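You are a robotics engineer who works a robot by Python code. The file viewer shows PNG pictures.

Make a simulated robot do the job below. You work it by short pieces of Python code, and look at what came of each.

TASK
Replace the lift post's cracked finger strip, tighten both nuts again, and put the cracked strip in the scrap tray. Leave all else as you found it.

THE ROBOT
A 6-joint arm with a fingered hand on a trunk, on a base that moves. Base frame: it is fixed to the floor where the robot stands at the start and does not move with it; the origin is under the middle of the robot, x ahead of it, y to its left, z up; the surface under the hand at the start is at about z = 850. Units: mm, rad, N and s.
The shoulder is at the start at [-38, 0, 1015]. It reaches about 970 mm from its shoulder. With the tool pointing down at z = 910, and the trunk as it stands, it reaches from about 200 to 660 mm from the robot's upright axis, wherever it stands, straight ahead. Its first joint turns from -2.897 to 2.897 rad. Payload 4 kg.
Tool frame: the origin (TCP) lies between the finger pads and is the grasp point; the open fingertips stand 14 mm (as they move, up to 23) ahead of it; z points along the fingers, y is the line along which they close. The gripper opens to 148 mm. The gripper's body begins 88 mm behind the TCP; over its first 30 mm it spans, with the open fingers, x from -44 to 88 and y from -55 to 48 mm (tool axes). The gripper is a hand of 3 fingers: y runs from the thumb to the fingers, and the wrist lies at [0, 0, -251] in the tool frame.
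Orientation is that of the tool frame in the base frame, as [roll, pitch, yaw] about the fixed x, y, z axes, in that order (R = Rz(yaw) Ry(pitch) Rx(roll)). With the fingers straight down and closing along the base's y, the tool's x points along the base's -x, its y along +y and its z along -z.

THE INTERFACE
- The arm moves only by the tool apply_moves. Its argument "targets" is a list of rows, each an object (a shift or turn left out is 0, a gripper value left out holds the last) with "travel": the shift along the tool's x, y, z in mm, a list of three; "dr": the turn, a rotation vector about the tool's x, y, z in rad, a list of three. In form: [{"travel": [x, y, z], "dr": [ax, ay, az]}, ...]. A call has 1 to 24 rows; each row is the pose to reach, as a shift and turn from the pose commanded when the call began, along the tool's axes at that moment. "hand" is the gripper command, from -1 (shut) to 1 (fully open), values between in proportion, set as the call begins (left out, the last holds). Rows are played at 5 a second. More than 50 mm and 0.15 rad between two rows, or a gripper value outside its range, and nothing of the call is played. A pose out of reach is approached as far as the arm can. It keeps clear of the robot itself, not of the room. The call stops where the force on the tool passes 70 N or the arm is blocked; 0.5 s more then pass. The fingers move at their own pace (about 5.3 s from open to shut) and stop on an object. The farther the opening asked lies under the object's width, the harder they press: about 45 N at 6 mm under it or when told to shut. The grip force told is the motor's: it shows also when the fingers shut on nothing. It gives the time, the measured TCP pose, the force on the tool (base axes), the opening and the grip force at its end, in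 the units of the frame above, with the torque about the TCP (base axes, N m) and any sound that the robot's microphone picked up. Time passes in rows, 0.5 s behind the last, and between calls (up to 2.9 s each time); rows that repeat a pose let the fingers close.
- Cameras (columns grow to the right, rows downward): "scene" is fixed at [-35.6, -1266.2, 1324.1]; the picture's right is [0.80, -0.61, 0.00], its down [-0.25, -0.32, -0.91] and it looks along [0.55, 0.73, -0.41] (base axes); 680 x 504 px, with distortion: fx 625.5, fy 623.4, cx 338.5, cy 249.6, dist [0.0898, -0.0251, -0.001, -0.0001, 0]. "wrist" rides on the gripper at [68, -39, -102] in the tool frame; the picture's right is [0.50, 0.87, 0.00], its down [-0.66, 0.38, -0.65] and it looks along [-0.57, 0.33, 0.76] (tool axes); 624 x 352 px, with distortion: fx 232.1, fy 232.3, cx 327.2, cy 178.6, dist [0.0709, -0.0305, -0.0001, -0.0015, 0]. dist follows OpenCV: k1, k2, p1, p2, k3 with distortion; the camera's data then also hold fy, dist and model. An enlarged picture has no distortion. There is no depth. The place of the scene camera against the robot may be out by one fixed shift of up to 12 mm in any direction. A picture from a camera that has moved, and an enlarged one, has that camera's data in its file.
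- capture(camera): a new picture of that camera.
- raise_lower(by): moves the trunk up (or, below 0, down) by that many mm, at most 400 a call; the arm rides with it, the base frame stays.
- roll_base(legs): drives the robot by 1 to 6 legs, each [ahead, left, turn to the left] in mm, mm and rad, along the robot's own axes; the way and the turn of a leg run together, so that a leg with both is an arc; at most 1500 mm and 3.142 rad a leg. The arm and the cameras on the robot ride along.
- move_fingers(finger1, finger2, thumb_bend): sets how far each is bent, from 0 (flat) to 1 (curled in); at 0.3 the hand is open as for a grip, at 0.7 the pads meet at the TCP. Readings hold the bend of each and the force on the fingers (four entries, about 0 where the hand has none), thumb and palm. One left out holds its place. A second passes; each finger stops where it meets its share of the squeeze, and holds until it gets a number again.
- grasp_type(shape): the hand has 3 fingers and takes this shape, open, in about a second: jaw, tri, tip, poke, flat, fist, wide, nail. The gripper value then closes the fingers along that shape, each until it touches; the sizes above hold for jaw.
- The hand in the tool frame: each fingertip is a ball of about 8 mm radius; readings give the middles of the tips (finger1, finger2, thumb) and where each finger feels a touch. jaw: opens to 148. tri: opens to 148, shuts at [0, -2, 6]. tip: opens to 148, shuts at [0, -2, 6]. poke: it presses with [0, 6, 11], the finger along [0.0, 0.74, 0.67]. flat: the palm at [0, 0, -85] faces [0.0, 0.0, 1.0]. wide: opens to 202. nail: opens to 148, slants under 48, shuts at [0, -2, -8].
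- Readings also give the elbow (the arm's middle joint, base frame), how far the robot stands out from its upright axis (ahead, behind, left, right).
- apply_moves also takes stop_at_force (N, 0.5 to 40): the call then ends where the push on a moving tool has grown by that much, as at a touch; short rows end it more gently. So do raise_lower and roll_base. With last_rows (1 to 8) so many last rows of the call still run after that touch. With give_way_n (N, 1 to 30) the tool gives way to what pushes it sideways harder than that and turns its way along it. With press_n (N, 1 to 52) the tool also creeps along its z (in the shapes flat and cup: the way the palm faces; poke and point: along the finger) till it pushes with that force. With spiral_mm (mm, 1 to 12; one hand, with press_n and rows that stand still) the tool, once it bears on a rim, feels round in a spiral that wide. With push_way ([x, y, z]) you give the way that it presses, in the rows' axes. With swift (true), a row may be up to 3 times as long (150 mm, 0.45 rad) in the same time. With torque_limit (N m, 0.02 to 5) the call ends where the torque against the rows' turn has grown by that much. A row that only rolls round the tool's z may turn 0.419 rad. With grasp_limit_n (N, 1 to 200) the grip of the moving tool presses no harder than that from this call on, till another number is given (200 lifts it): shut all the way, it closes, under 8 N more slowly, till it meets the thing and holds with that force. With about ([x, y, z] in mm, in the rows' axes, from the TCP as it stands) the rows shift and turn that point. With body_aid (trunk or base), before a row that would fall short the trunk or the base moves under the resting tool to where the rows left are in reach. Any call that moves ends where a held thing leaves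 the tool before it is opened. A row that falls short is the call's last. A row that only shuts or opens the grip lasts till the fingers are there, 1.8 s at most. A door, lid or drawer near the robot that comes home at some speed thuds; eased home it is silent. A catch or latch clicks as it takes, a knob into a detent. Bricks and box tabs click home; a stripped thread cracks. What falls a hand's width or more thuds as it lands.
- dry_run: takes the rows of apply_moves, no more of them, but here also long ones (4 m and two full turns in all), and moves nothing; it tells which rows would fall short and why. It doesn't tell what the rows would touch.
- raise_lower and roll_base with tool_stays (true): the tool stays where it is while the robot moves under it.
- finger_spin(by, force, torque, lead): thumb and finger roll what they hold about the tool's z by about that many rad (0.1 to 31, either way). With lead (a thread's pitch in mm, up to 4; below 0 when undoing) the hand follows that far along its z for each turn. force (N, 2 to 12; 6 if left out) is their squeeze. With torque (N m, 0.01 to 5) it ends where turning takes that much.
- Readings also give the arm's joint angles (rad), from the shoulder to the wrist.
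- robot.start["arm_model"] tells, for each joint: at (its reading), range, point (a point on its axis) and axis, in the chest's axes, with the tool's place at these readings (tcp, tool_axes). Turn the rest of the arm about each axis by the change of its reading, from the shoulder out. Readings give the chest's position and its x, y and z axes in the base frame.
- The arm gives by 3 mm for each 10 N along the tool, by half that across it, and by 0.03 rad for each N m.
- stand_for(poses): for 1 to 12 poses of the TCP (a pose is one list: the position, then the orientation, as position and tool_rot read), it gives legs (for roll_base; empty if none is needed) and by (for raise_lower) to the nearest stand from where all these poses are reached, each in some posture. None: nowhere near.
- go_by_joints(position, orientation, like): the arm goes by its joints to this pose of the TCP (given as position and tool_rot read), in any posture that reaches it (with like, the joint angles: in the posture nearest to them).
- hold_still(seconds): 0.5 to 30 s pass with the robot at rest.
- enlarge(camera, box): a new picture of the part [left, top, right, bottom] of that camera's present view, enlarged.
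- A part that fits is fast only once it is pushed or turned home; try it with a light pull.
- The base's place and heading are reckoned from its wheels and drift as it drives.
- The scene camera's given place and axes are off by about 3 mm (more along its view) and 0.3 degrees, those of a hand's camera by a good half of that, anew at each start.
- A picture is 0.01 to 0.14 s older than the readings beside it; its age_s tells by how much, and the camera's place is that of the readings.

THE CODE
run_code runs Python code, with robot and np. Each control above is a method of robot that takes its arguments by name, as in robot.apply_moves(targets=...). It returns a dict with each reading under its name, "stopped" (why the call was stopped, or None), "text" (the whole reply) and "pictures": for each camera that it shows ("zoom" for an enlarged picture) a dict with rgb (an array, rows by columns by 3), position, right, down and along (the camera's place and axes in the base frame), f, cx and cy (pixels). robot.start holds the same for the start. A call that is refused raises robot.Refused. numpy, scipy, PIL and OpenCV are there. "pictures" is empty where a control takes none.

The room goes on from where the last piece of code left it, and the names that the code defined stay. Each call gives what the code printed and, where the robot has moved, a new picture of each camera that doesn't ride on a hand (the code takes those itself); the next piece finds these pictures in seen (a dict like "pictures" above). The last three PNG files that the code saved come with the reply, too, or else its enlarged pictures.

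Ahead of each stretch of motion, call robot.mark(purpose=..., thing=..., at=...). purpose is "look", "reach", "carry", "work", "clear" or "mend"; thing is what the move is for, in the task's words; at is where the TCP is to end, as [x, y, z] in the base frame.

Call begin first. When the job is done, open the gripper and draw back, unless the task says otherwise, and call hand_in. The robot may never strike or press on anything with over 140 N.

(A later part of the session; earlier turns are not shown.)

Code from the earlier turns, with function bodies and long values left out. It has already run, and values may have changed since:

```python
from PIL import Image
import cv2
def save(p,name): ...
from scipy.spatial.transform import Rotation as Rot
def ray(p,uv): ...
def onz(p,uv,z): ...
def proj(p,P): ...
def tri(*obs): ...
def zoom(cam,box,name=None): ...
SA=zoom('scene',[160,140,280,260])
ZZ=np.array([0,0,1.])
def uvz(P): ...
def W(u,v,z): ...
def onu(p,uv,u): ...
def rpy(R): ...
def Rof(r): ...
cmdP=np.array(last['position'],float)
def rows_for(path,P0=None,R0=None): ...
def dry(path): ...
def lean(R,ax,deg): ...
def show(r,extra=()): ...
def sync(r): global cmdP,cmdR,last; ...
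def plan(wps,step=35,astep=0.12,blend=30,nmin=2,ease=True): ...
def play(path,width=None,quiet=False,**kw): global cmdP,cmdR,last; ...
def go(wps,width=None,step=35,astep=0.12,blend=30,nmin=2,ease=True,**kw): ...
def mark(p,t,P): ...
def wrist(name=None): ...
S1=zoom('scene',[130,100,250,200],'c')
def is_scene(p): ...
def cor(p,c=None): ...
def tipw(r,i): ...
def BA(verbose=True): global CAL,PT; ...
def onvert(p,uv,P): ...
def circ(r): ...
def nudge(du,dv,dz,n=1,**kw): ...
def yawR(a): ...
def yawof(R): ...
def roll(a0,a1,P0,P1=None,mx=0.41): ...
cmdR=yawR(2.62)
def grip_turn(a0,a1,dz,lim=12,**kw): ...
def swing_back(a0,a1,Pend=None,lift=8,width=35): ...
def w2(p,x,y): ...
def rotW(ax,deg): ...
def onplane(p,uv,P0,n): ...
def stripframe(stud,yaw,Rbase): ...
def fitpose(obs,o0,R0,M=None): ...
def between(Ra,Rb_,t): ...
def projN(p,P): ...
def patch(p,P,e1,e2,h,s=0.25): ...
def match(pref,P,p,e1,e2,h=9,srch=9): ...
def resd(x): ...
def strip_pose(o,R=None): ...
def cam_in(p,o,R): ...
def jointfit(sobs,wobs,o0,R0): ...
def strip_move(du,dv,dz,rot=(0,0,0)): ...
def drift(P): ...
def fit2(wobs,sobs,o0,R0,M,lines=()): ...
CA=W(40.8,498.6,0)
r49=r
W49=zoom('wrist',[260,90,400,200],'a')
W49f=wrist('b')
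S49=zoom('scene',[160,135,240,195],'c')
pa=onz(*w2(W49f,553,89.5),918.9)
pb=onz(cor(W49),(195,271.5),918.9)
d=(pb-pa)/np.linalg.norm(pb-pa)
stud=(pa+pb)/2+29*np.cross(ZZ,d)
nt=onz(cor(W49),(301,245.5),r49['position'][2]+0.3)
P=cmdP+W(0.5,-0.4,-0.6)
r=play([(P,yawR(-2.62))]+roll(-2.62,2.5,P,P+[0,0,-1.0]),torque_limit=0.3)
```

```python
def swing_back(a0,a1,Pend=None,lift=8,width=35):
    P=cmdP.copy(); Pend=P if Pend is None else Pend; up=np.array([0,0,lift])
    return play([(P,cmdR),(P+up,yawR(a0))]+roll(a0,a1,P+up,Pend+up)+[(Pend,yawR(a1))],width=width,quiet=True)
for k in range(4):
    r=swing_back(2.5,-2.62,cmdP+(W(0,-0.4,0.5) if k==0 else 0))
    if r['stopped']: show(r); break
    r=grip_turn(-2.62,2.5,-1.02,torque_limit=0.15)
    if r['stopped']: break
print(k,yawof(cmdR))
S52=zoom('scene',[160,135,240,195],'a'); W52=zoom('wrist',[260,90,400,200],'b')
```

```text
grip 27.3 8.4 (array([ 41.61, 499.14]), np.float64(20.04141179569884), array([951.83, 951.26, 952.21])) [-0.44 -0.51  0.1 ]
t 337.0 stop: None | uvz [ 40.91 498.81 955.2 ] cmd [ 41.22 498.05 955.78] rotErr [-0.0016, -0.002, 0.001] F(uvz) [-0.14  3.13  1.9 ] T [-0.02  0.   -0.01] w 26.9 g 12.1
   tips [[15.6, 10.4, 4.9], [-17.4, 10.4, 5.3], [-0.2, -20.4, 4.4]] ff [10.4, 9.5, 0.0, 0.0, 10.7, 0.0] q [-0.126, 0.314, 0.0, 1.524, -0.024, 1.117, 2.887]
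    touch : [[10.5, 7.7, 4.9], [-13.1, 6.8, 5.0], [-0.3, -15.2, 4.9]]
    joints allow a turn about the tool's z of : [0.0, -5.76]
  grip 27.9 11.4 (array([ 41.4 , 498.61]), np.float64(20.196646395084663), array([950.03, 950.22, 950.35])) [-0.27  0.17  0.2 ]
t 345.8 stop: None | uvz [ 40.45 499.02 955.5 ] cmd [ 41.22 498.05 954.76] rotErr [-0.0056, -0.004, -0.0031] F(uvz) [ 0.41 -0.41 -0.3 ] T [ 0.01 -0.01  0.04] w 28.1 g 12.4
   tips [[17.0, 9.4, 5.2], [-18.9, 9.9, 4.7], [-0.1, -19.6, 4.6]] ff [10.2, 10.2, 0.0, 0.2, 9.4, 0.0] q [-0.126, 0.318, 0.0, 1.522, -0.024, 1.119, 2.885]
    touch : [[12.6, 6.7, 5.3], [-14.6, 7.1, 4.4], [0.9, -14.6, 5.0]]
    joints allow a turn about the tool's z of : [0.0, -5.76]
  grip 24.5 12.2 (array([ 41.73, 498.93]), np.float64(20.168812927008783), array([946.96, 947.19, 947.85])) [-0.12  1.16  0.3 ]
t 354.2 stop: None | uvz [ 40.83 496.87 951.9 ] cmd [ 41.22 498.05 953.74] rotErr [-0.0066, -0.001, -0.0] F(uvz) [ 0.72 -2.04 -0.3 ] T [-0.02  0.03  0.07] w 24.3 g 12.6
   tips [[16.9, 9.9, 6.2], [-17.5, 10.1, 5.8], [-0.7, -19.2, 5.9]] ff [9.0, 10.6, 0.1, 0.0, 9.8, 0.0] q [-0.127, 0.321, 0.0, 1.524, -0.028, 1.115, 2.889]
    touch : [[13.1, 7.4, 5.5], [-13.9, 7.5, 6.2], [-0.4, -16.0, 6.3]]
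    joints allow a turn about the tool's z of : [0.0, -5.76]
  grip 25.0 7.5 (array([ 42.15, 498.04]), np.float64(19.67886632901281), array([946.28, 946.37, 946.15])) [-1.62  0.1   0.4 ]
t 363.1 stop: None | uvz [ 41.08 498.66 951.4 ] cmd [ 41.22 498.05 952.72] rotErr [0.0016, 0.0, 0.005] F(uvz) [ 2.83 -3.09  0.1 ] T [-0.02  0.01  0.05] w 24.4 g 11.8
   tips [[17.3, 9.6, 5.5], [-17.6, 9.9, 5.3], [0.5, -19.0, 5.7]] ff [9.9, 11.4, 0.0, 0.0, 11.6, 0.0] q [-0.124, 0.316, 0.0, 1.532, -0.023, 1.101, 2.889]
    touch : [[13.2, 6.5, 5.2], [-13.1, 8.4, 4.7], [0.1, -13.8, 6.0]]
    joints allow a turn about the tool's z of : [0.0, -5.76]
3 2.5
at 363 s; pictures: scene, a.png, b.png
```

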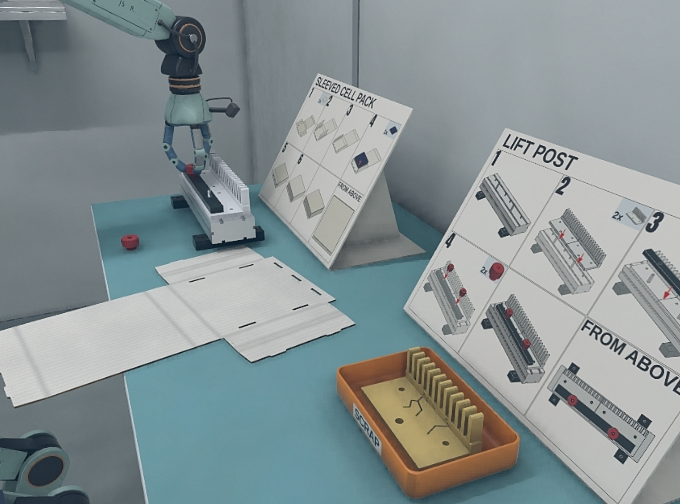

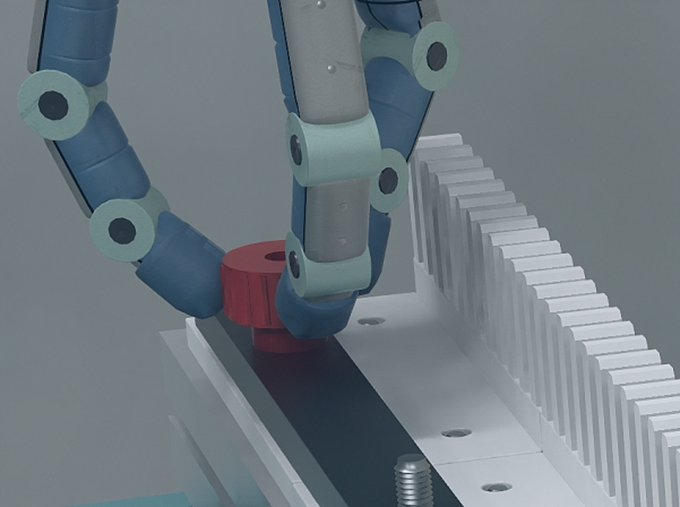

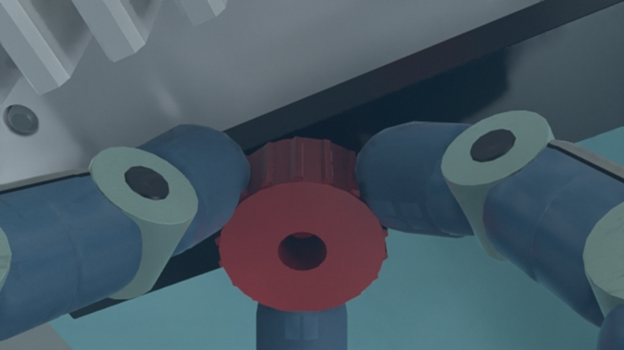

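```python
print(uvz(onu(cor(S52),(282,256.5),37.6)))
r=swing_back(2.5,-0.4,cmdP+W(0.2,-0.2,0))
r=play([(cmdP,cmdR)]*3,width=10,grasp_limit_n=30)
Wg=zoom('wrist',[290,125,370,190],'a')
P=cmdP.copy()
r=play([(P+[0,0,-0.024*i],yawR(-0.4+0.12*i)) for i in range(1,25)],torque_limit=0.35); print(yawof(cmdR)); print(r['text'][-400:])
Wh=zoom('wrist',[290,125,370,190],'b'); S53=zoom('scene',[160,135,240,195],'c')
```

```text
[ 37.6  499.32 952.61]
t 368.6 stop: None | uvz [ 41.3  498.71 950.1 ] cmd [ 41.42 497.85 952.72] rotErr [0.0036, -0.004, -0.004] F(uvz) [-0.05 -0.61 -2.  ] T [-0.01 -0.02  0.05] w 27.3 g 30.1
   tips [[16.2, 8.4, 4.8], [-16.2, 10.4, 2.9], [0.5, -20.3, 4.5]] ff [24.3, 23.8, 0.0, 0.0, 26.1, 0.1] q [-0.129, 0.321, 0.0, 1.527, -0.031, 1.108, -0.014]
    mean force : [-1.12, -0.26, 0.12]
    touch : [[12.9, 7.8, 4.6], [-13.1, 7.3, 3.5], [0.6, -15.2, 5.3]]
    joints allow a turn about the tool's z of : [2.967, -2.967]
t 372.3 stop: stopped in row 13: the torque grew by the amount asked; the commanded pose is now the measured one | uvz [ 42.8  498.12 949.9 ] cmd [ 42.8  498.12 949.9 ] rotErr [0.0, 0.0, 0.0] F(uvz) [-1.24 -1.23  0.2 ] T [-0.09  0.02  0.39] w 27.9 g 29.9
   tips [[18.9, 4.9, 3.6], [-15.4, 11.7, 4.7], [0.6, -18.5, 4.0]] ff [32.8, 29.0, 0.1, 0.0, 27.1, 0.0] q [-0.129, 0.318, 0.0, 1.534, -0.031, 1.103, 1.436]
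    touch : [[14.7, 3.7, 3.3], [-11.3, 9.6, 4.2], [1.2, -14.0, 3.4]]
    joints allow a turn about the tool's z of : [1.571, -4.363]
    stopped in row 13 : the torque grew by the amount asked; the commanded pose is now the measured one
1.043949777836817
 turn about the tool's z of: [1.571, -4.363]
trunk travel left (down, up): [-165.0, 152.0]
robot x, y, heading: [-4.4, -149.3, 0.006]
stands out: [579.0, 314.0, 363.0, 260.0]
chest position: [-73.8, -146.9, 1021.0]
chest axes: [[0.9816, 0.0043, -0.1908], [-0.0043, 1.0, 0.0], [0.1908, 0.0008, 0.9816]]
stopped in row 13: the torque grew by the amount asked; the commanded pose is now the measured one
at 372 s; pictures: scene, a.png, b.png, c.png
```

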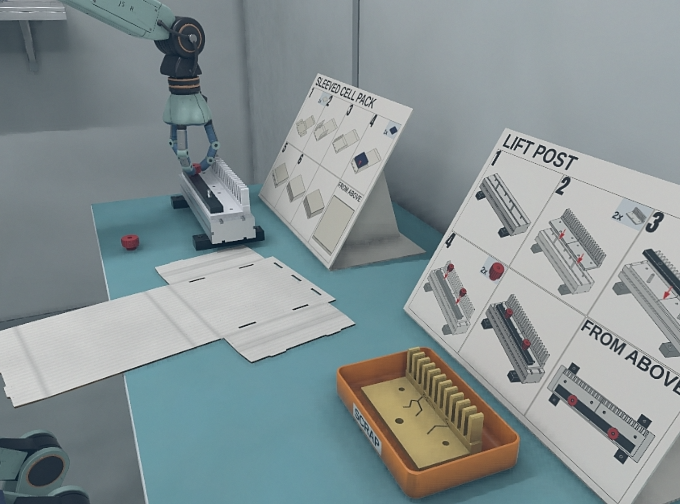

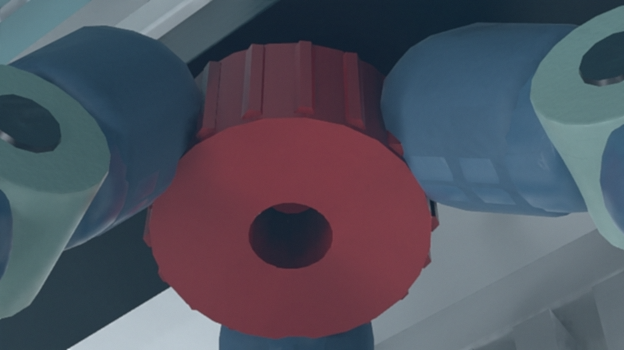

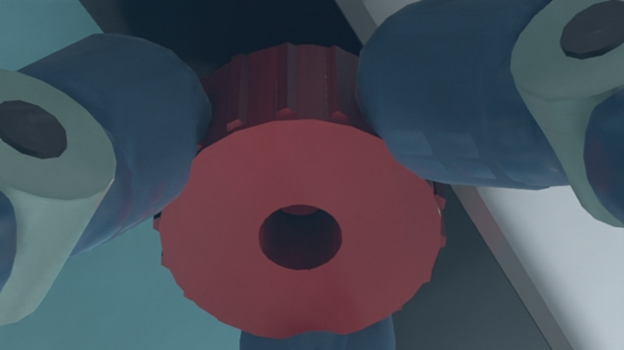

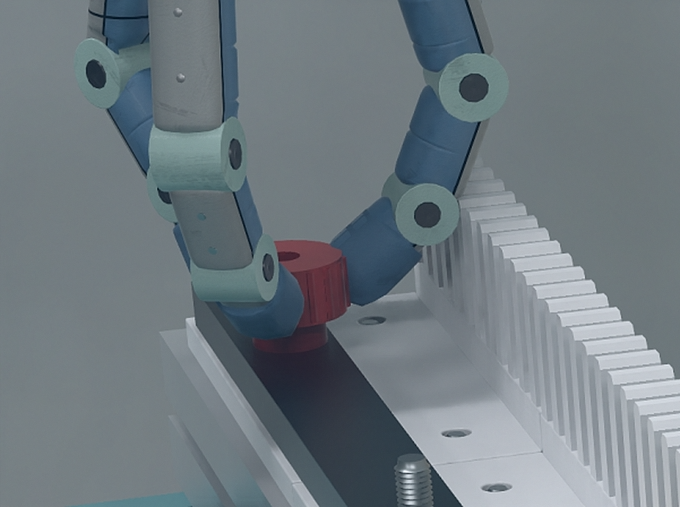

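```python
NBX=[180,155,210,183]
A0=zoom('scene',NBX); SA1=zoom('scene',[160,140,280,260])
a0=yawof(cmdR); P=cmdP+W(-0.3,-0.3,0)
r=play([(P,cmdR@Rot.from_rotvec([0,0,0.05*i]).as_matrix()) for i in range(1,17)],torque_limit=0.3); print(a0,yawof(cmdR)); print(r['text'][-200:])
A1=zoom('scene',NBX); SA2=zoom('scene',[160,140,280,260]); Wi=zoom('wrist',[290,125,370,190],'b')
Image.fromarray(np.hstack([A0['rgb'],A1['rgb']])).save('a.png')
Image.fromarray(np.hstack([p['rgb'][90:165,190:270] for p in (SA,SA1,SA2)])).resize((1440,450),Image.LANCZOS).save('c.png')
```

```text
t 376.8 stop: None | uvz [ 47.57 502.69 953.7 ] cmd [ 42.5  497.82 949.9 ] rotErr [0.016, -0.0018, 0.011] F(uvz) [16.27 17.03  3.1 ] T [ 0.13  0.17 -0.06] w 21.4 g 29.5
   tips [[16.3, -2.9, 2.1], [-8.6, -10.5, -3.8], [-0.1, -12.1, 2.8]] ff [20.7, 33.4, 0.1, 0.1, 33.5, 0.1] q [-0.129, 0.319, 0.0, 1.52, -0.016, 1.107, 2.241]
    touch : [[10.3, -0.6, 2.2], [-6.1, -9.2, 2.1], [-2.6, -9.7, 2.3]]
    joints allow a turn about the tool's z of : [0.698, -5.236]
1.043949777836817 1.8439473734072567
heading: [-4.3, -149.3, 0.006]
stands out: [612.0, 313.0, 365.0, 260.0]
chest position: [-69.6, -145.6, 1020.6]
chest axes: [[0.9812, 0.004, -0.1927], [-0.0043, 1.0, -0.001], [0.1927, 0.0018, 0.9813]]
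at 377 s; pictures: scene, b.png, a.png, c.png
```

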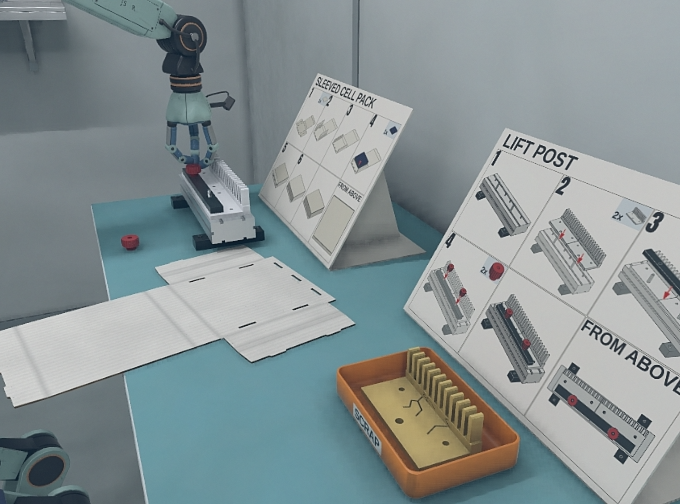

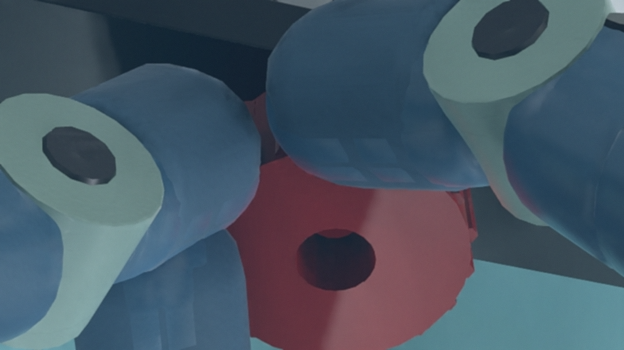

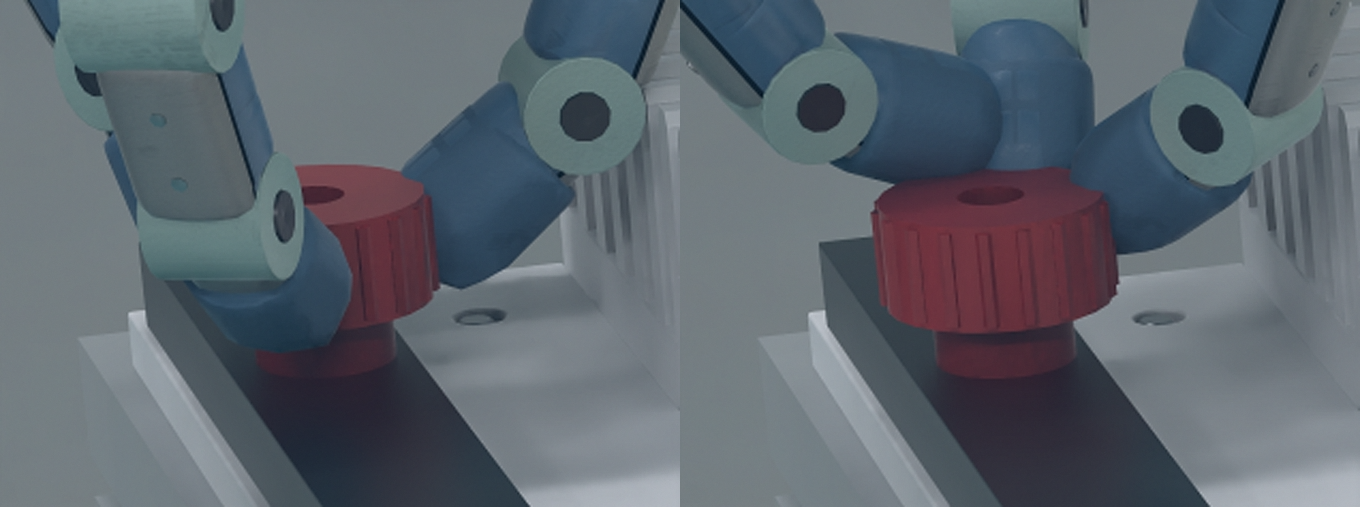

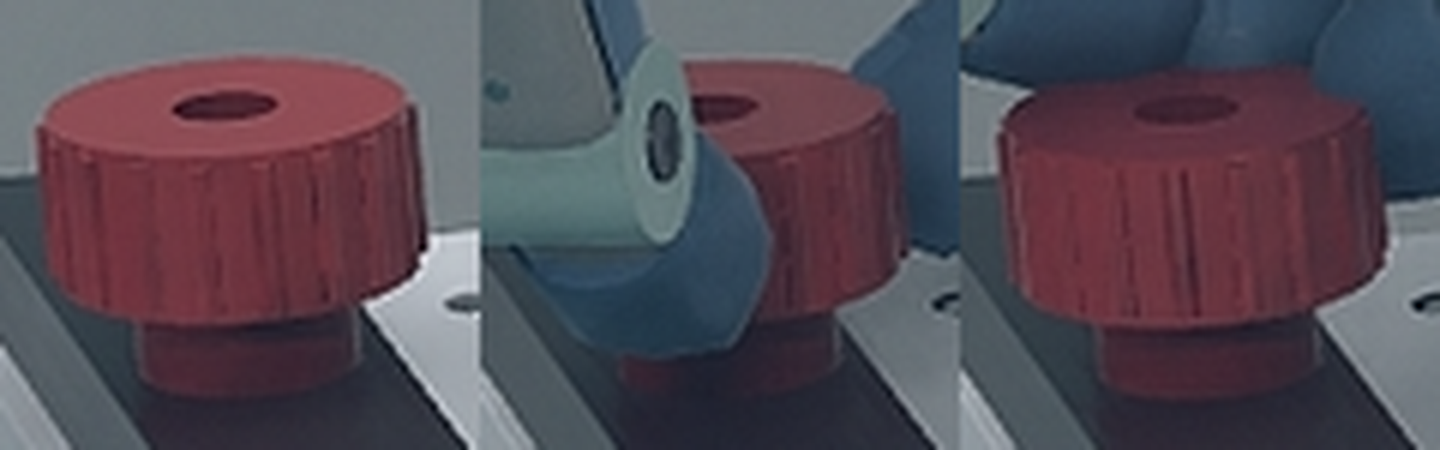

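```python
print([l for l in r['text'].split('\n') if 'sound' in l or 'heard' in l])
mark('clear','first nut',cmdP+[0,0,40])
r=play([(cmdP+W(0,0,2),cmdR),(cmdP+W(0,0,5),cmdR),(cmdP+W(-0.5,-0.5,9),cmdR),(cmdP+W(-1,-1,15),cmdR),(cmdP+W(-1,-1,23),cmdR),(cmdP+W(-1,-1,30),cmdR)],width=46)
SA3=zoom('scene',[160,140,280,260],'a'); A2=zoom('scene',NBX,'b')
def redc(p,box):
    a=p['rgb'][box[1]:box[3],box[0]:box[2]].astype(float); 
    red=a[...,0]-(a[...,1]+a[...,2])/2
    m=red>15; core=cv2.erode(m.astype(np.uint8),np.ones((3,3)))>0; outer=cv2.dilate(m.astype(np.uint8),np.ones((5,5)))==0
    def fill(k): 
        return cv2.GaussianBlur(red*k,(0,0),1.5)/(cv2.GaussianBlur(k.astype(float),(0,0),1.5)+1e-9)
    al=np.clip((red-fill(outer))/(fill(core)-fill(outer)+1e-9),0,1); al[core]=1; al[outer]=0
    y,x=np.mgrid[:al.shape[0],:al.shape[1]]; return np.array([(al*x).sum()/al.sum()+box[0],(al*y).sum()/al.sum()+box[1],al.sum()])
print(redc(SA,[185,90,275,170]),redc(SA3,[185,90,275,170]))
```

```text
[]
t 379.2 stop: None | uvz [ 41.9  495.77 979.  ] cmd [ 41.5  496.82 979.9 ] rotErr [-0.0002, -0.0048, 0.009] F(uvz) [0.29 0.34 0.2 ] T [0.01 0.02 0.  ] w 46.3 g 0.0
   tips [[27.3, 15.7, 6.1], [-26.8, 15.3, 6.4], [-0.4, -30.7, 6.0]] ff [0.0, 0.0, 0.1, 0.0, 0.0, 0.0] q [-0.131, 0.288, 0.0, 1.497, -0.028, 1.171, 2.246]
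    joints allow a turn about the tool's z of : [0.698, -5.236]
[ 227.83  123.86 2798.54] [ 227.97  123.67 2754.56]
at 379 s; pictures: scene, a.png, b.png
```

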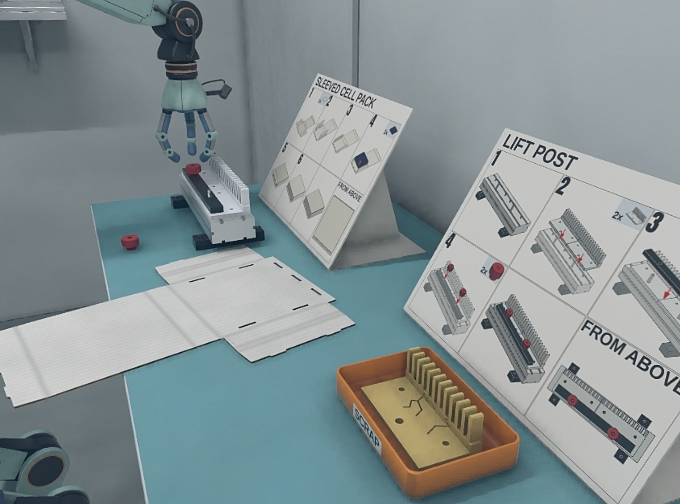

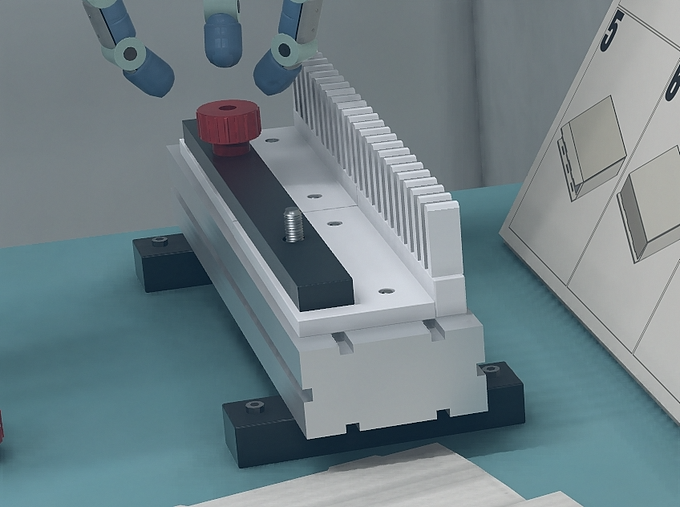

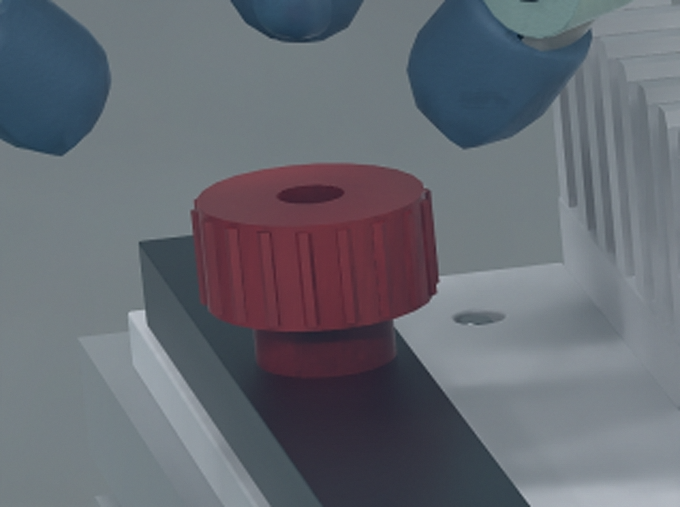

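```python
def topedge(p,x0,x1,y0,y1):
    a=p['rgb'][y0:y1,x0:x1].astype(float); red=a[...,0]-(a[...,1]+a[...,2])/2; out=[]
    for c in red.T:
        i=np.argmax(c>0.5*(c[:2].mean()+c.max())); lo=c[max(0,i-5):i-2].mean(); hi=c[i+2:i+4].mean()
        out.append(y0+i+2-((c[i-2:i+2]-lo)/(hi-lo)).sum())
    return np.array(out)
S1n=zoom('scene',[130,100,250,200])
for p0,p1,xs,ys in [(SA,SA3,[(203,218),(239,253)],(92,112)),(S1,S1n,[(326,342),(367,384)],(312,334))]:
    print([round(float(np.mean(topedge(p1,*x,*ys)-topedge(p0,*x,*ys))),3) for x in xs],'px; px/mm',p0['f']/1290)
Image.fromarray(np.vstack([np.hstack([p['rgb'][312:395,305:405] for p in (S1,S1n)])])).resize((1400,581),Image.LANCZOS).save('a.png')
```

```text
[0.113, 0.113] px; px/mm 2.047906976744186
[-0.011, 0.035] px; px/mm 2.4613953488372093
at 379 s; pictures: a.png
```

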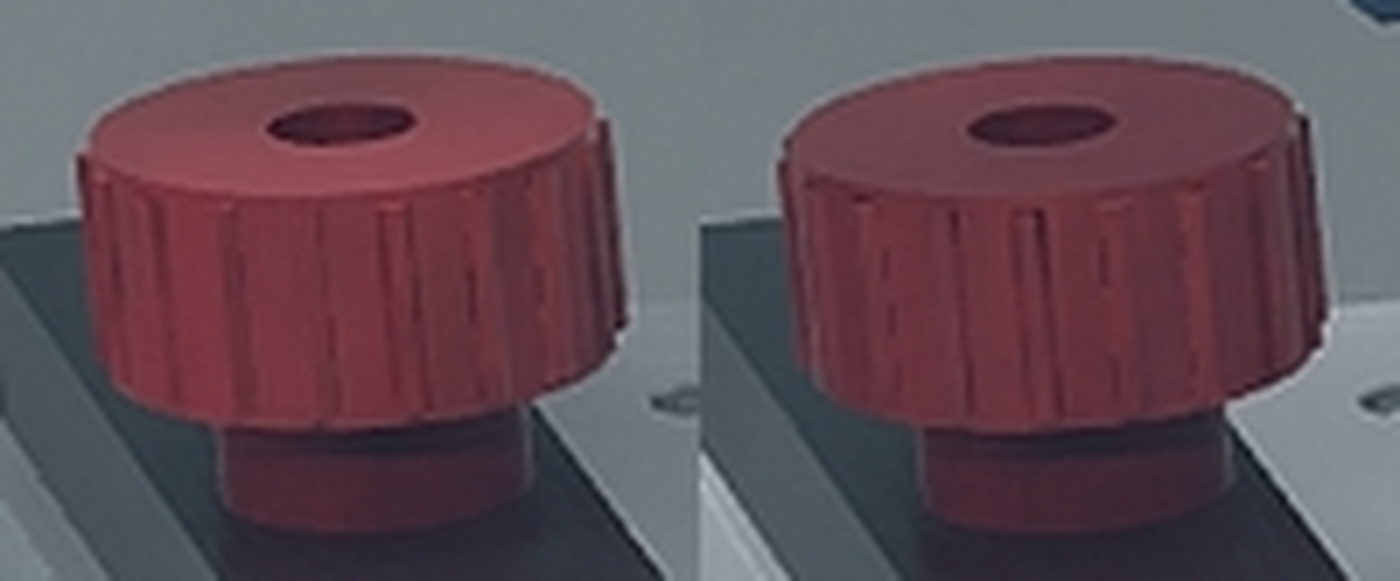

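```python
G2=W(-108.5,349,872); aP2=-0.4
mark('reach','second nut',G2)
sync(r)
r=go([(W(10,455,990),yawR(1.3)),(W(-100,355,965),yawR(0.1)),(G2+[0,0,45],yawR(-0.3)),(G2+[0,0,20],yawR(aP2))],step=26,astep=0.145,blend=[20,45,15]); r54=r
W54=zoom('wrist',[260,90,400,200],'a')
```

```text
t 383.3 stop: None | uvz [-109.71  351.14  893.  ] cmd [-108.5  349.   892. ] rotErr [-0.0056, 0.002, -0.001] F(uvz) [ 0.63 -0.37  0.6 ] T [0.02 0.   0.01] w 46.3 g 0.1
   tips [[27.3, 15.7, 6.1], [-26.8, 15.3, 6.4], [-0.4, -30.7, 6.0]] ff [0.0, 0.0, 0.0, 0.0, 0.1, 0.0] q [0.148, -0.017, 0.0, 2.25, 0.047, 0.716, -0.326]
    joints allow a turn about the tool's z of : [3.316, -2.618]
at 383 s; pictures: scene, a.png
```

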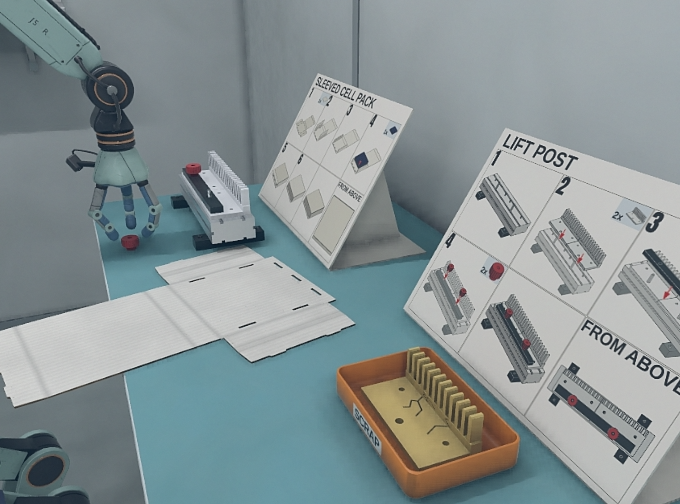

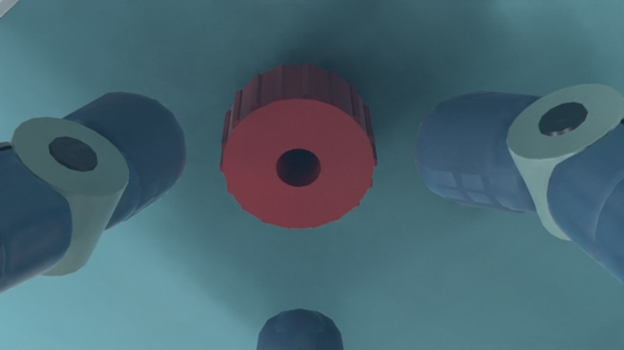

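```python
n=onz(cor(W54),(298,167.5),872.5); off=n-np.array(r54['position']); print(uvz(n),uvz(off))
G=cmdP+off*[0.8,0.8,0]; G[2]=871.3
r=go([(G,cmdR)],width=38,step=8)
r=play([(cmdP,cmdR)]*4,width=18,grasp_limit_n=10); print(circ(r))
if r['grasp_force']<6: r=play([(cmdP,cmdR)]*1)
r55=r
CB=W(-101.8,497.8,0)
mark('carry','second nut',CB+[0,0,959])
p=uvz(cmdP)
r=go([(W(p[0],p[1],885),cmdR),(W(p[0],p[1],975),yawR(-1.25)),(CB+W(0,-25,995),yawR(-2.5)),(CB+[0,0,988],yawR(-2.62)),(CB+[0,0,971],yawR(-2.62))],step=22,astep=0.145,blend=[5,45,15,8]); r56=r
W56=zoom('wrist',[260,90,400,200],'a'); W56f=wrist('b'); S56=zoom('scene',[170,150,250,210],'c')
```

```text
[-109.3   347.32  872.5 ] [  0.42  -3.83 -20.5 ]
t 384.6 stop: None | uvz [-109.61  345.86  871.  ] cmd [-108.17  345.94  871.3 ] rotErr [-0.0036, -0.0, 0.002] F(uvz) [-0.17  0.56 -0.3 ] T [ 0.02 -0.05 -0.01] w 39.0 g 0.1
   tips [[24.9, 15.2, 6.9], [-24.3, 14.1, 7.4], [0.2, -28.1, 6.2]] ff [0.0, 0.1, 0.0, 0.0, 0.0, 0.0] q [0.141, 0.017, 0.0, 2.286, 0.049, 0.644, -0.323]
    joints allow a turn about the tool's z of : [3.316, -2.618]
t 386.1 stop: None | uvz [-109.63  346.17  871.2 ] cmd [-108.17  345.94  871.3 ] rotErr [-0.0046, -0.0, 0.002] F(uvz) [ 0.78 -0.2   0.1 ] T [-0.05 -0.01  0.04] w 25.9 g 7.3
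   tips [[17.5, 9.7, 6.0], [-18.9, 10.9, 6.1], [-0.1, -19.3, 5.6]] ff [6.7, 6.2, 0.0, 0.0, 6.1, 0.0] q [0.141, 0.017, 0.0, 2.286, 0.049, 0.646, -0.323]
    mean force : [0.1, 0.2, 0.13]
    touch : [[12.4, 7.2, 5.6], [-13.7, 9.0, 6.4], [-1.3, -14.1, 5.9]]
    joints allow a turn about the tool's z of : [3.316, -2.618]
(array([-110.12,  347.59]), np.float64(20.40968414152259), array([865.24, 865.15, 865.51]))
t 390.6 stop: None | uvz [-103.02  497.06  972.1 ] cmd [-101.8  497.8  971. ] rotErr [0.0056, -0.003, 0.0038] F(uvz) [-0.41 -0.82  0.  ] T [-0.01  0.    0.  ] w 26.1 g 7.2
   tips [[17.5, 9.7, 6.0], [-18.4, 10.7, 4.7], [-0.5, -18.8, 5.2]] ff [6.3, 6.2, 0.1, 0.0, 5.7, 0.0] q [0.169, 0.206, 0.0, 1.651, 0.033, 1.091, -2.548]
    touch : [[12.8, 7.2, 6.3], [-13.3, 9.1, 5.3], [-1.7, -13.5, 5.5]]
    joints allow a turn about the tool's z of : [5.411, -0.349]
at 391 s; pictures: scene, a.png, b.png, c.png
```

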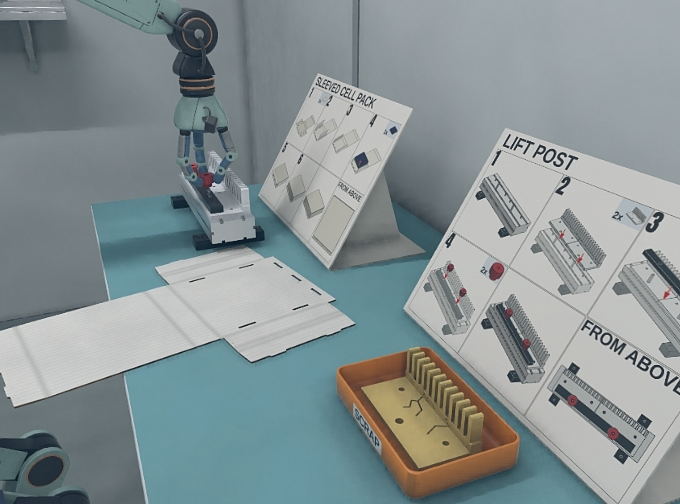

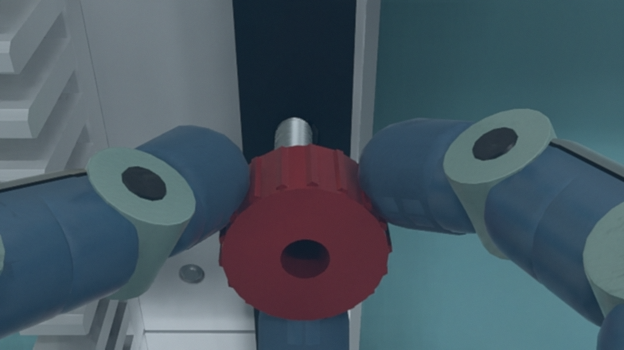

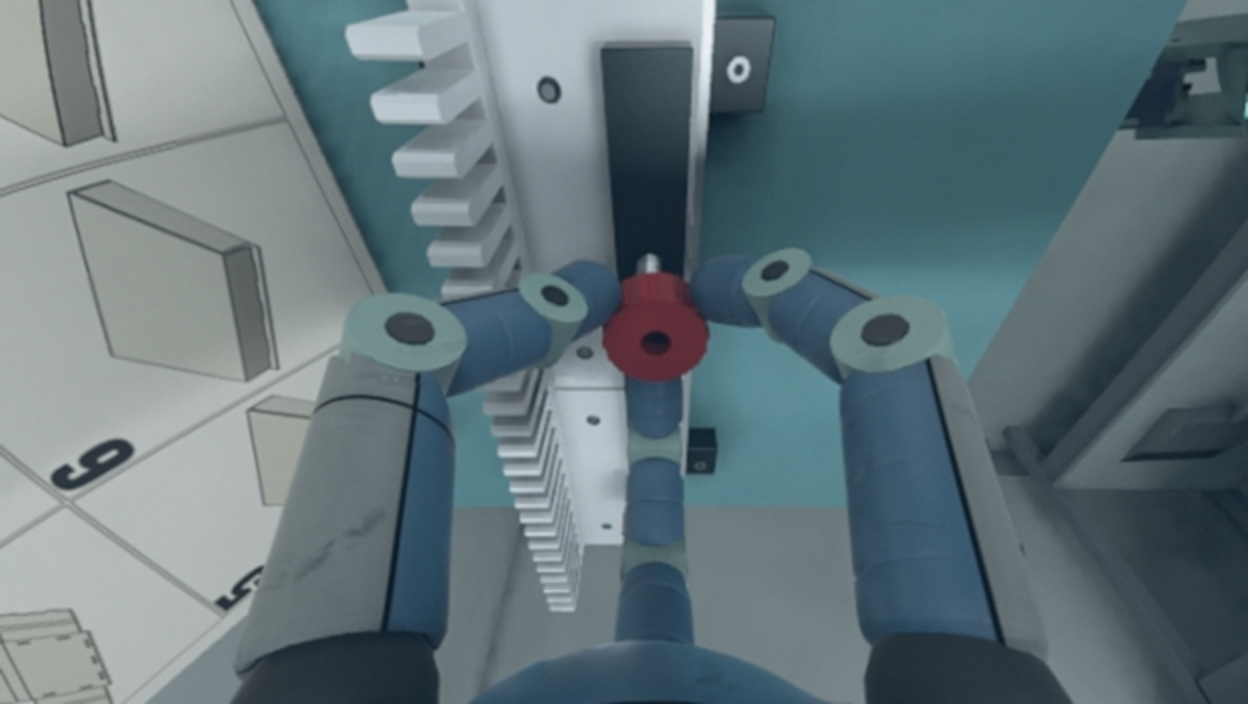

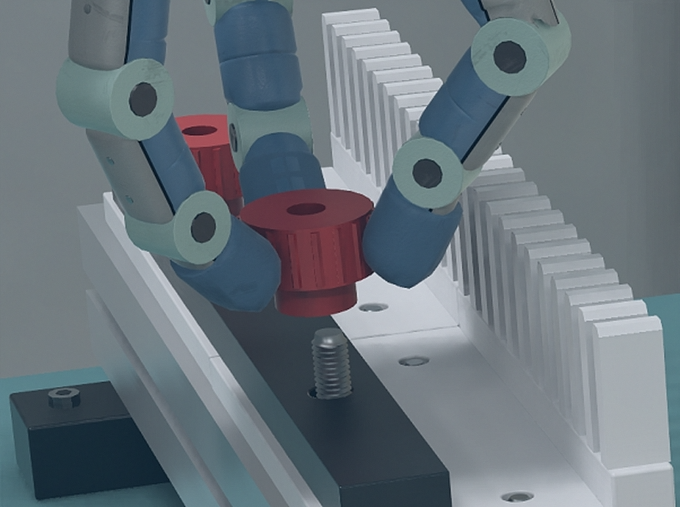

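```python
pa=onz(*w2(W56f,548.5,90),918.9); pb=onz(cor(W56),(191.5,273.5),918.9); d=(pb-pa)/np.linalg.norm(pb-pa)
stud=(pa+pb)/2+29*np.cross(ZZ,d); print(np.linalg.norm(pb-pa),'stud',uvz(stud))
nt=onz(cor(W56),(305,258.5),r56['position'][2]+1.3); print('nut top',uvz(nt))
dd=uvz(stud-nt)
print('scene nut top',uvz(onu(cor(S56),(306,209),-105.2-dd[0])),'bottom',uvz(onu(cor(S56),(316,304),-105.2-dd[0])),'stud',uvz(onu(cor(S56),(329,332),-105.2)))
assert np.linalg.norm(dd[:2])<3.5
r=go([(cmdP+W(dd[0],dd[1],-1.5),cmdR),(cmdP+W(dd[0],dd[1],-18.5),cmdR)],step=2,blend=[1],stop_at_force=3); r57=r
W57=zoom('wrist',[260,90,400,200],'a'); S57=zoom('scene',[170,150,250,210],'b')
```

```text
98.5577968949689 stud [-102.75  499.31  918.9 ]
nut top [-102.34  497.31  973.4 ]
scene nut top [-104.79  495.69  973.61] bottom [-104.79  496.11  951.54] stud [-105.2   498.4   944.81]
t 393.8 stop: stopped in row 12: the force on the tool changed by as much as was asked; the commanded pose now lies on the row's line, as far along as the tool got | uvz [-103.93  499.56  954.4 ] cmd [-103.93  499.56  954.4 ] rotErr [0.0, 0.0, 0.0] F(uvz) [0.7  0.34 2.5 ] T [ 0.02 -0.    0.01] w 26.6 g 8.7
   tips [[17.6, 9.8, 4.9], [-19.0, 10.9, 5.1], [-0.5, -18.8, 5.2]] ff [7.7, 7.1, 0.0, 0.1, 6.5, 0.0] q [0.169, 0.229, 0.0, 1.667, 0.035, 1.051, -2.548]
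    touch : [[12.0, 7.8, 5.5], [-14.0, 8.8, 5.4], [-0.8, -14.8, 5.4]]
    joints allow a turn about the tool's z of : [5.411, -0.349]
    stopped in row 12 : the force on the tool changed by as much as was asked; the commanded pose now lies on the row's line, as far along as the tool got
at 394 s; pictures: scene, a.png, b.png
```

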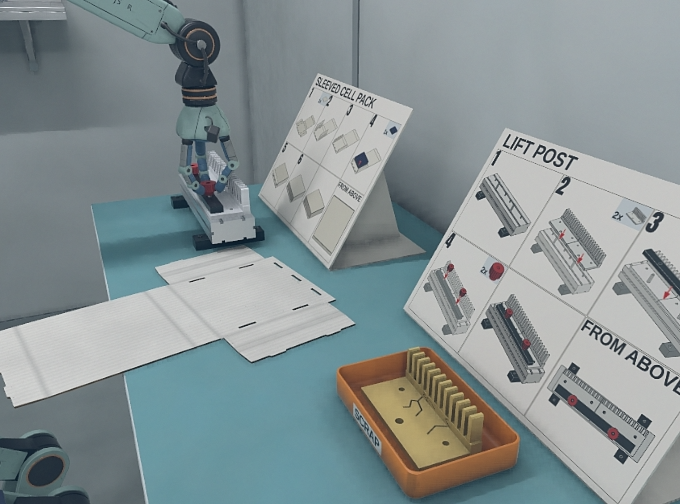

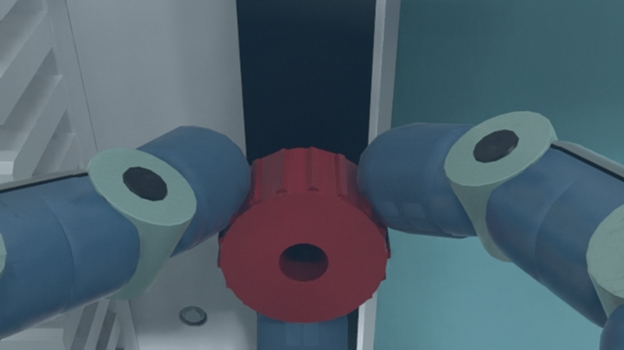

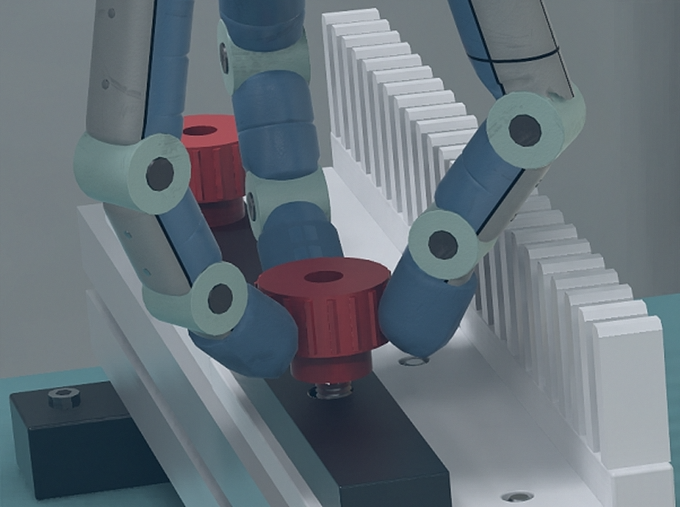

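```python
mark('work','second nut',CB+[0,0,951])
print(uvz(onu(cor(S57),(323,276),-105.2)))
P=cmdP+W(0.5,-0.3,0.1)
r=play(roll(-2.62,2.75,P,P+[0,0,-1.05]),torque_limit=0.2)
S58=zoom('scene',[170,150,250,210],'a')
```

```text
[-105.2   498.11  957.93]
t 397.1 stop: None | uvz [-103.79  499.32  953.4 ] cmd [-103.43  499.26  953.45] rotErr [-0.0006, -0.007, 0.002] F(uvz) [0.12 0.07 0.6 ] T [-0.01  0.    0.01] w 26.4 g 6.5
   tips [[17.6, 9.8, 4.9], [-19.0, 10.9, 5.1], [-0.5, -18.8, 5.2]] ff [6.5, 6.4, 0.0, 0.1, 6.6, 0.1] q [0.173, 0.236, 0.0, 1.658, 0.045, 1.061, 2.813]
    touch : [[12.7, 7.2, 5.9], [-14.8, 9.7, 4.5], [-0.9, -14.2, 5.6]]
    joints allow a turn about the tool's z of : [0.175, -5.76]
at 397 s; pictures: scene, a.png
```

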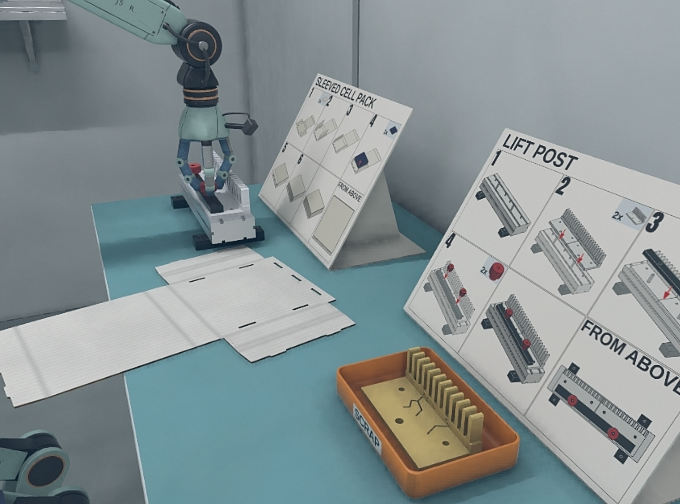

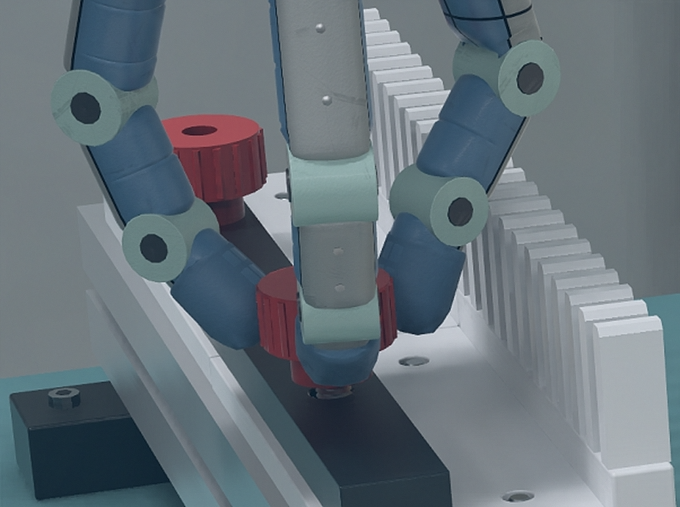

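```python
for k in range(3):
    r=swing_back(2.75,-2.65,cmdP+(W(0.3,-0.5,2.3) if k==0 else 0),lift=9)
    if r['stopped']: show(r); break
    r=grip_turn(-2.65,2.75,-1.07,torque_limit=0.15)
    if r['stopped']: break
else:
    r=swing_back(2.75,-2.65,cmdP+[0,0,-0.5],lift=9)
    r=grip_turn(-2.65,0.6,-0.65,torque_limit=0.15)
print(yawof(cmdR))
S59=zoom('scene',[170,150,250,210],'a'); W59=zoom('wrist',[290,125,370,190],'b')
```

```text
grip 26.2 11.1 (array([-102.2 ,  500.15]), np.float64(20.525178157046867), array([950.47, 949.9 , 949.73])) [ 0.17 -0.56 -0.1 ]
t 406.6 stop: None | uvz [-104.08  499.39  953.1 ] cmd [-103.13  498.76  954.68] rotErr [-0.0006, -0.008, -0.0] F(uvz) [0.32 0.02 0.5 ] T [-0.03  0.03  0.04] w 25.8 g 12.2
   tips [[15.6, 10.7, 5.2], [-18.4, 10.0, 4.8], [0.4, -19.3, 4.6]] ff [10.4, 10.7, 0.0, 0.0, 10.6, 0.1] q [0.173, 0.236, 0.0, 1.656, 0.045, 1.065, 2.81]
    touch : [[12.0, 8.3, 4.5], [-13.3, 6.9, 5.2], [0.1, -14.9, 5.0]]
    joints allow a turn about the tool's z of : [0.175, -5.76]
  grip 27.5 12.6 (array([-102.21,  497.96]), np.float64(19.631389877880785), array([949.38, 948.83, 948.5 ])) [ 0.51 -0.44 -0.1 ]
t 415.7 stop: None | uvz [-102.23  499.34  953.6 ] cmd [-103.13  498.76  953.61] rotErr [0.0016, -0.007, 0.005] F(uvz) [ 0.9   0.29 -0.1 ] T [-0.02  0.03  0.  ] w 27.2 g 11.9
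   tips [[17.3, 9.2, 4.9], [-18.0, 9.1, 5.1], [-0.1, -20.4, 4.4]] ff [10.4, 9.8, 0.1, 0.1, 9.4, 0.0] q [0.171, 0.234, 0.0, 1.662, 0.045, 1.059, 2.817]
    touch : [[12.2, 7.7, 5.6], [-12.9, 7.3, 5.8], [0.3, -13.4, 4.0]]
    joints allow a turn about the tool's z of : [0.175, -5.76]
  grip 27.2 8.0 (array([-101.85,  499.19]), np.float64(20.509049840699937), array([948.39, 948.19, 947.52])) [ 1.02 -0.46  0.1 ]
t 425.3 stop: None | uvz [-102.86  499.29  952.2 ] cmd [-103.13  498.76  952.54] rotErr [-0.0006, -0.006, 0.002] F(uvz) [-1.14 -0.43 -0.3 ] T [-0.03  0.01  0.05] w 27.0 g 8.1
   tips [[16.5, 11.4, 4.6], [-17.9, 9.4, 5.9], [0.5, -19.5, 4.9]] ff [6.2, 7.5, 0.1, 0.0, 6.4, 0.0] q [0.171, 0.236, 0.0, 1.663, 0.044, 1.058, 2.817]
    touch : [[12.2, 7.0, 4.3], [-13.2, 8.2, 6.0], [-0.8, -15.0, 5.0]]
    joints allow a turn about the tool's z of : [0.175, -5.76]
  grip 27.9 8.6 (array([-102.2 ,  498.79]), np.float64(20.955584442102626), array([947.39, 947.67, 947.64])) [-0.63 -0.05  0.4 ]
t 433.8 stop: None | uvz [-103.59  499.27  951.  ] cmd [-103.13  498.76  951.39] rotErr [0.0036, -0.002, -0.001] F(uvz) [1.41 1.91 0.6 ] T [-0.01  0.02 -0.04] w 28.0 g 11.8
   tips [[17.7, 11.6, 5.4], [-17.5, 9.8, 5.0], [-0.8, -21.2, 4.4]] ff [7.1, 6.6, 0.1, 0.0, 5.6, 0.1] q [0.169, 0.234, 0.0, 1.669, 0.038, 1.052, 0.665]
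    touch : [[12.6, 8.0, 5.1], [-12.8, 5.2, 4.4], [1.3, -15.4, 4.6]]
    joints allow a turn about the tool's z of : [2.269, -3.665]
0.6
at 434 s; pictures: scene, a.png, b.png
```

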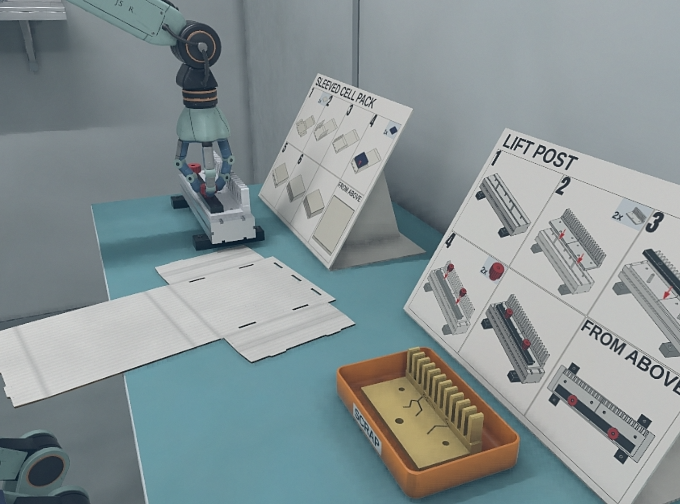

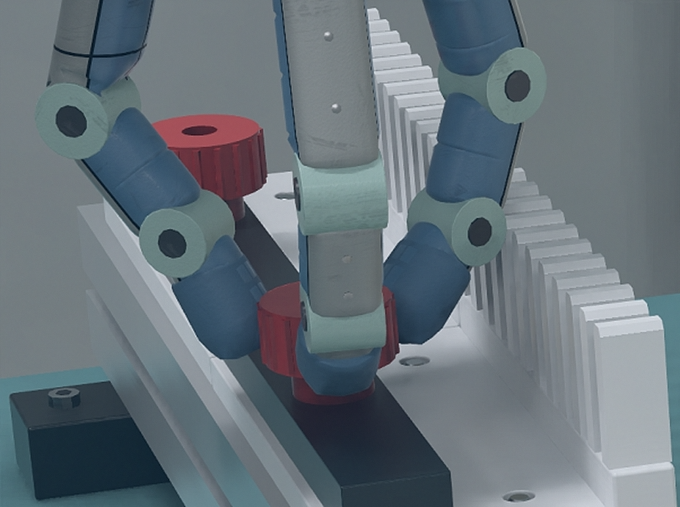

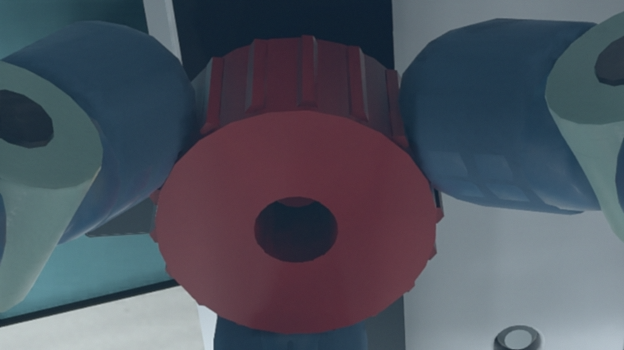

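```python
r=play([(cmdP+W(0.5,0.3,-0.8),cmdR)]*2,width=10,grasp_limit_n=30)
P=cmdP.copy()
r=play([(P+[0,0,-0.02*i],yawR(0.6+0.092*i)) for i in range(1,25)],torque_limit=0.36); print(yawof(cmdR)); r60=r
S60=zoom('scene',[170,150,250,210],'a'); W60=zoom('wrist',[290,125,370,190],'b'); SA4=zoom('scene',[160,140,280,260])
Image.fromarray(np.hstack([p['rgb'][172:255,245:340] for p in (SA,SA4)])).resize((1330,581),Image.LANCZOS).save('c.png')
```

```text
t 434.7 stop: None | uvz [-103.4   499.63  950.5 ] cmd [-102.63  499.06  950.59] rotErr [0.0026, -0.003, -0.002] F(uvz) [0.9  0.29 0.9 ] T [ 0.05 -0.    0.01] w 27.2 g 20.6
   tips [[16.6, 10.1, 4.4], [-17.0, 8.9, 5.9], [-0.7, -19.8, 4.8]] ff [17.6, 18.6, 0.1, 0.1, 18.2, 0.0] q [0.168, 0.236, 0.0, 1.667, 0.038, 1.052, 0.665]
    touch : [[11.4, 7.6, 5.4], [-13.4, 6.0, 5.0], [0.5, -14.5, 5.3]]
    joints allow a turn about the tool's z of : [2.269, -3.665]
t 441.1 stop: None | uvz [-102.2   500.67  949.6 ] cmd [-102.63  499.06  950.11] rotErr [-0.0036, -0.009, -0.0031] F(uvz) [ 0.94 -3.23  0.2 ] T [ 0.03 -0.01  0.29] w 27.7 g 30.1
   tips [[18.0, 7.7, 4.3], [-15.5, 11.6, 4.7], [0.9, -19.7, 3.8]] ff [25.7, 28.8, 0.1, 0.0, 25.7, 0.1] q [0.171, 0.241, 0.0, 1.662, 0.045, 1.056, 2.866]
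    touch : [[13.8, 5.1, 3.5], [-12.1, 9.2, 4.7], [-0.2, -14.1, 4.6]]
    joints allow a turn about the tool's z of : [0.0, -5.76]
2.8080000000000007
at 441 s; pictures: scene, a.png, b.png, c.png
```

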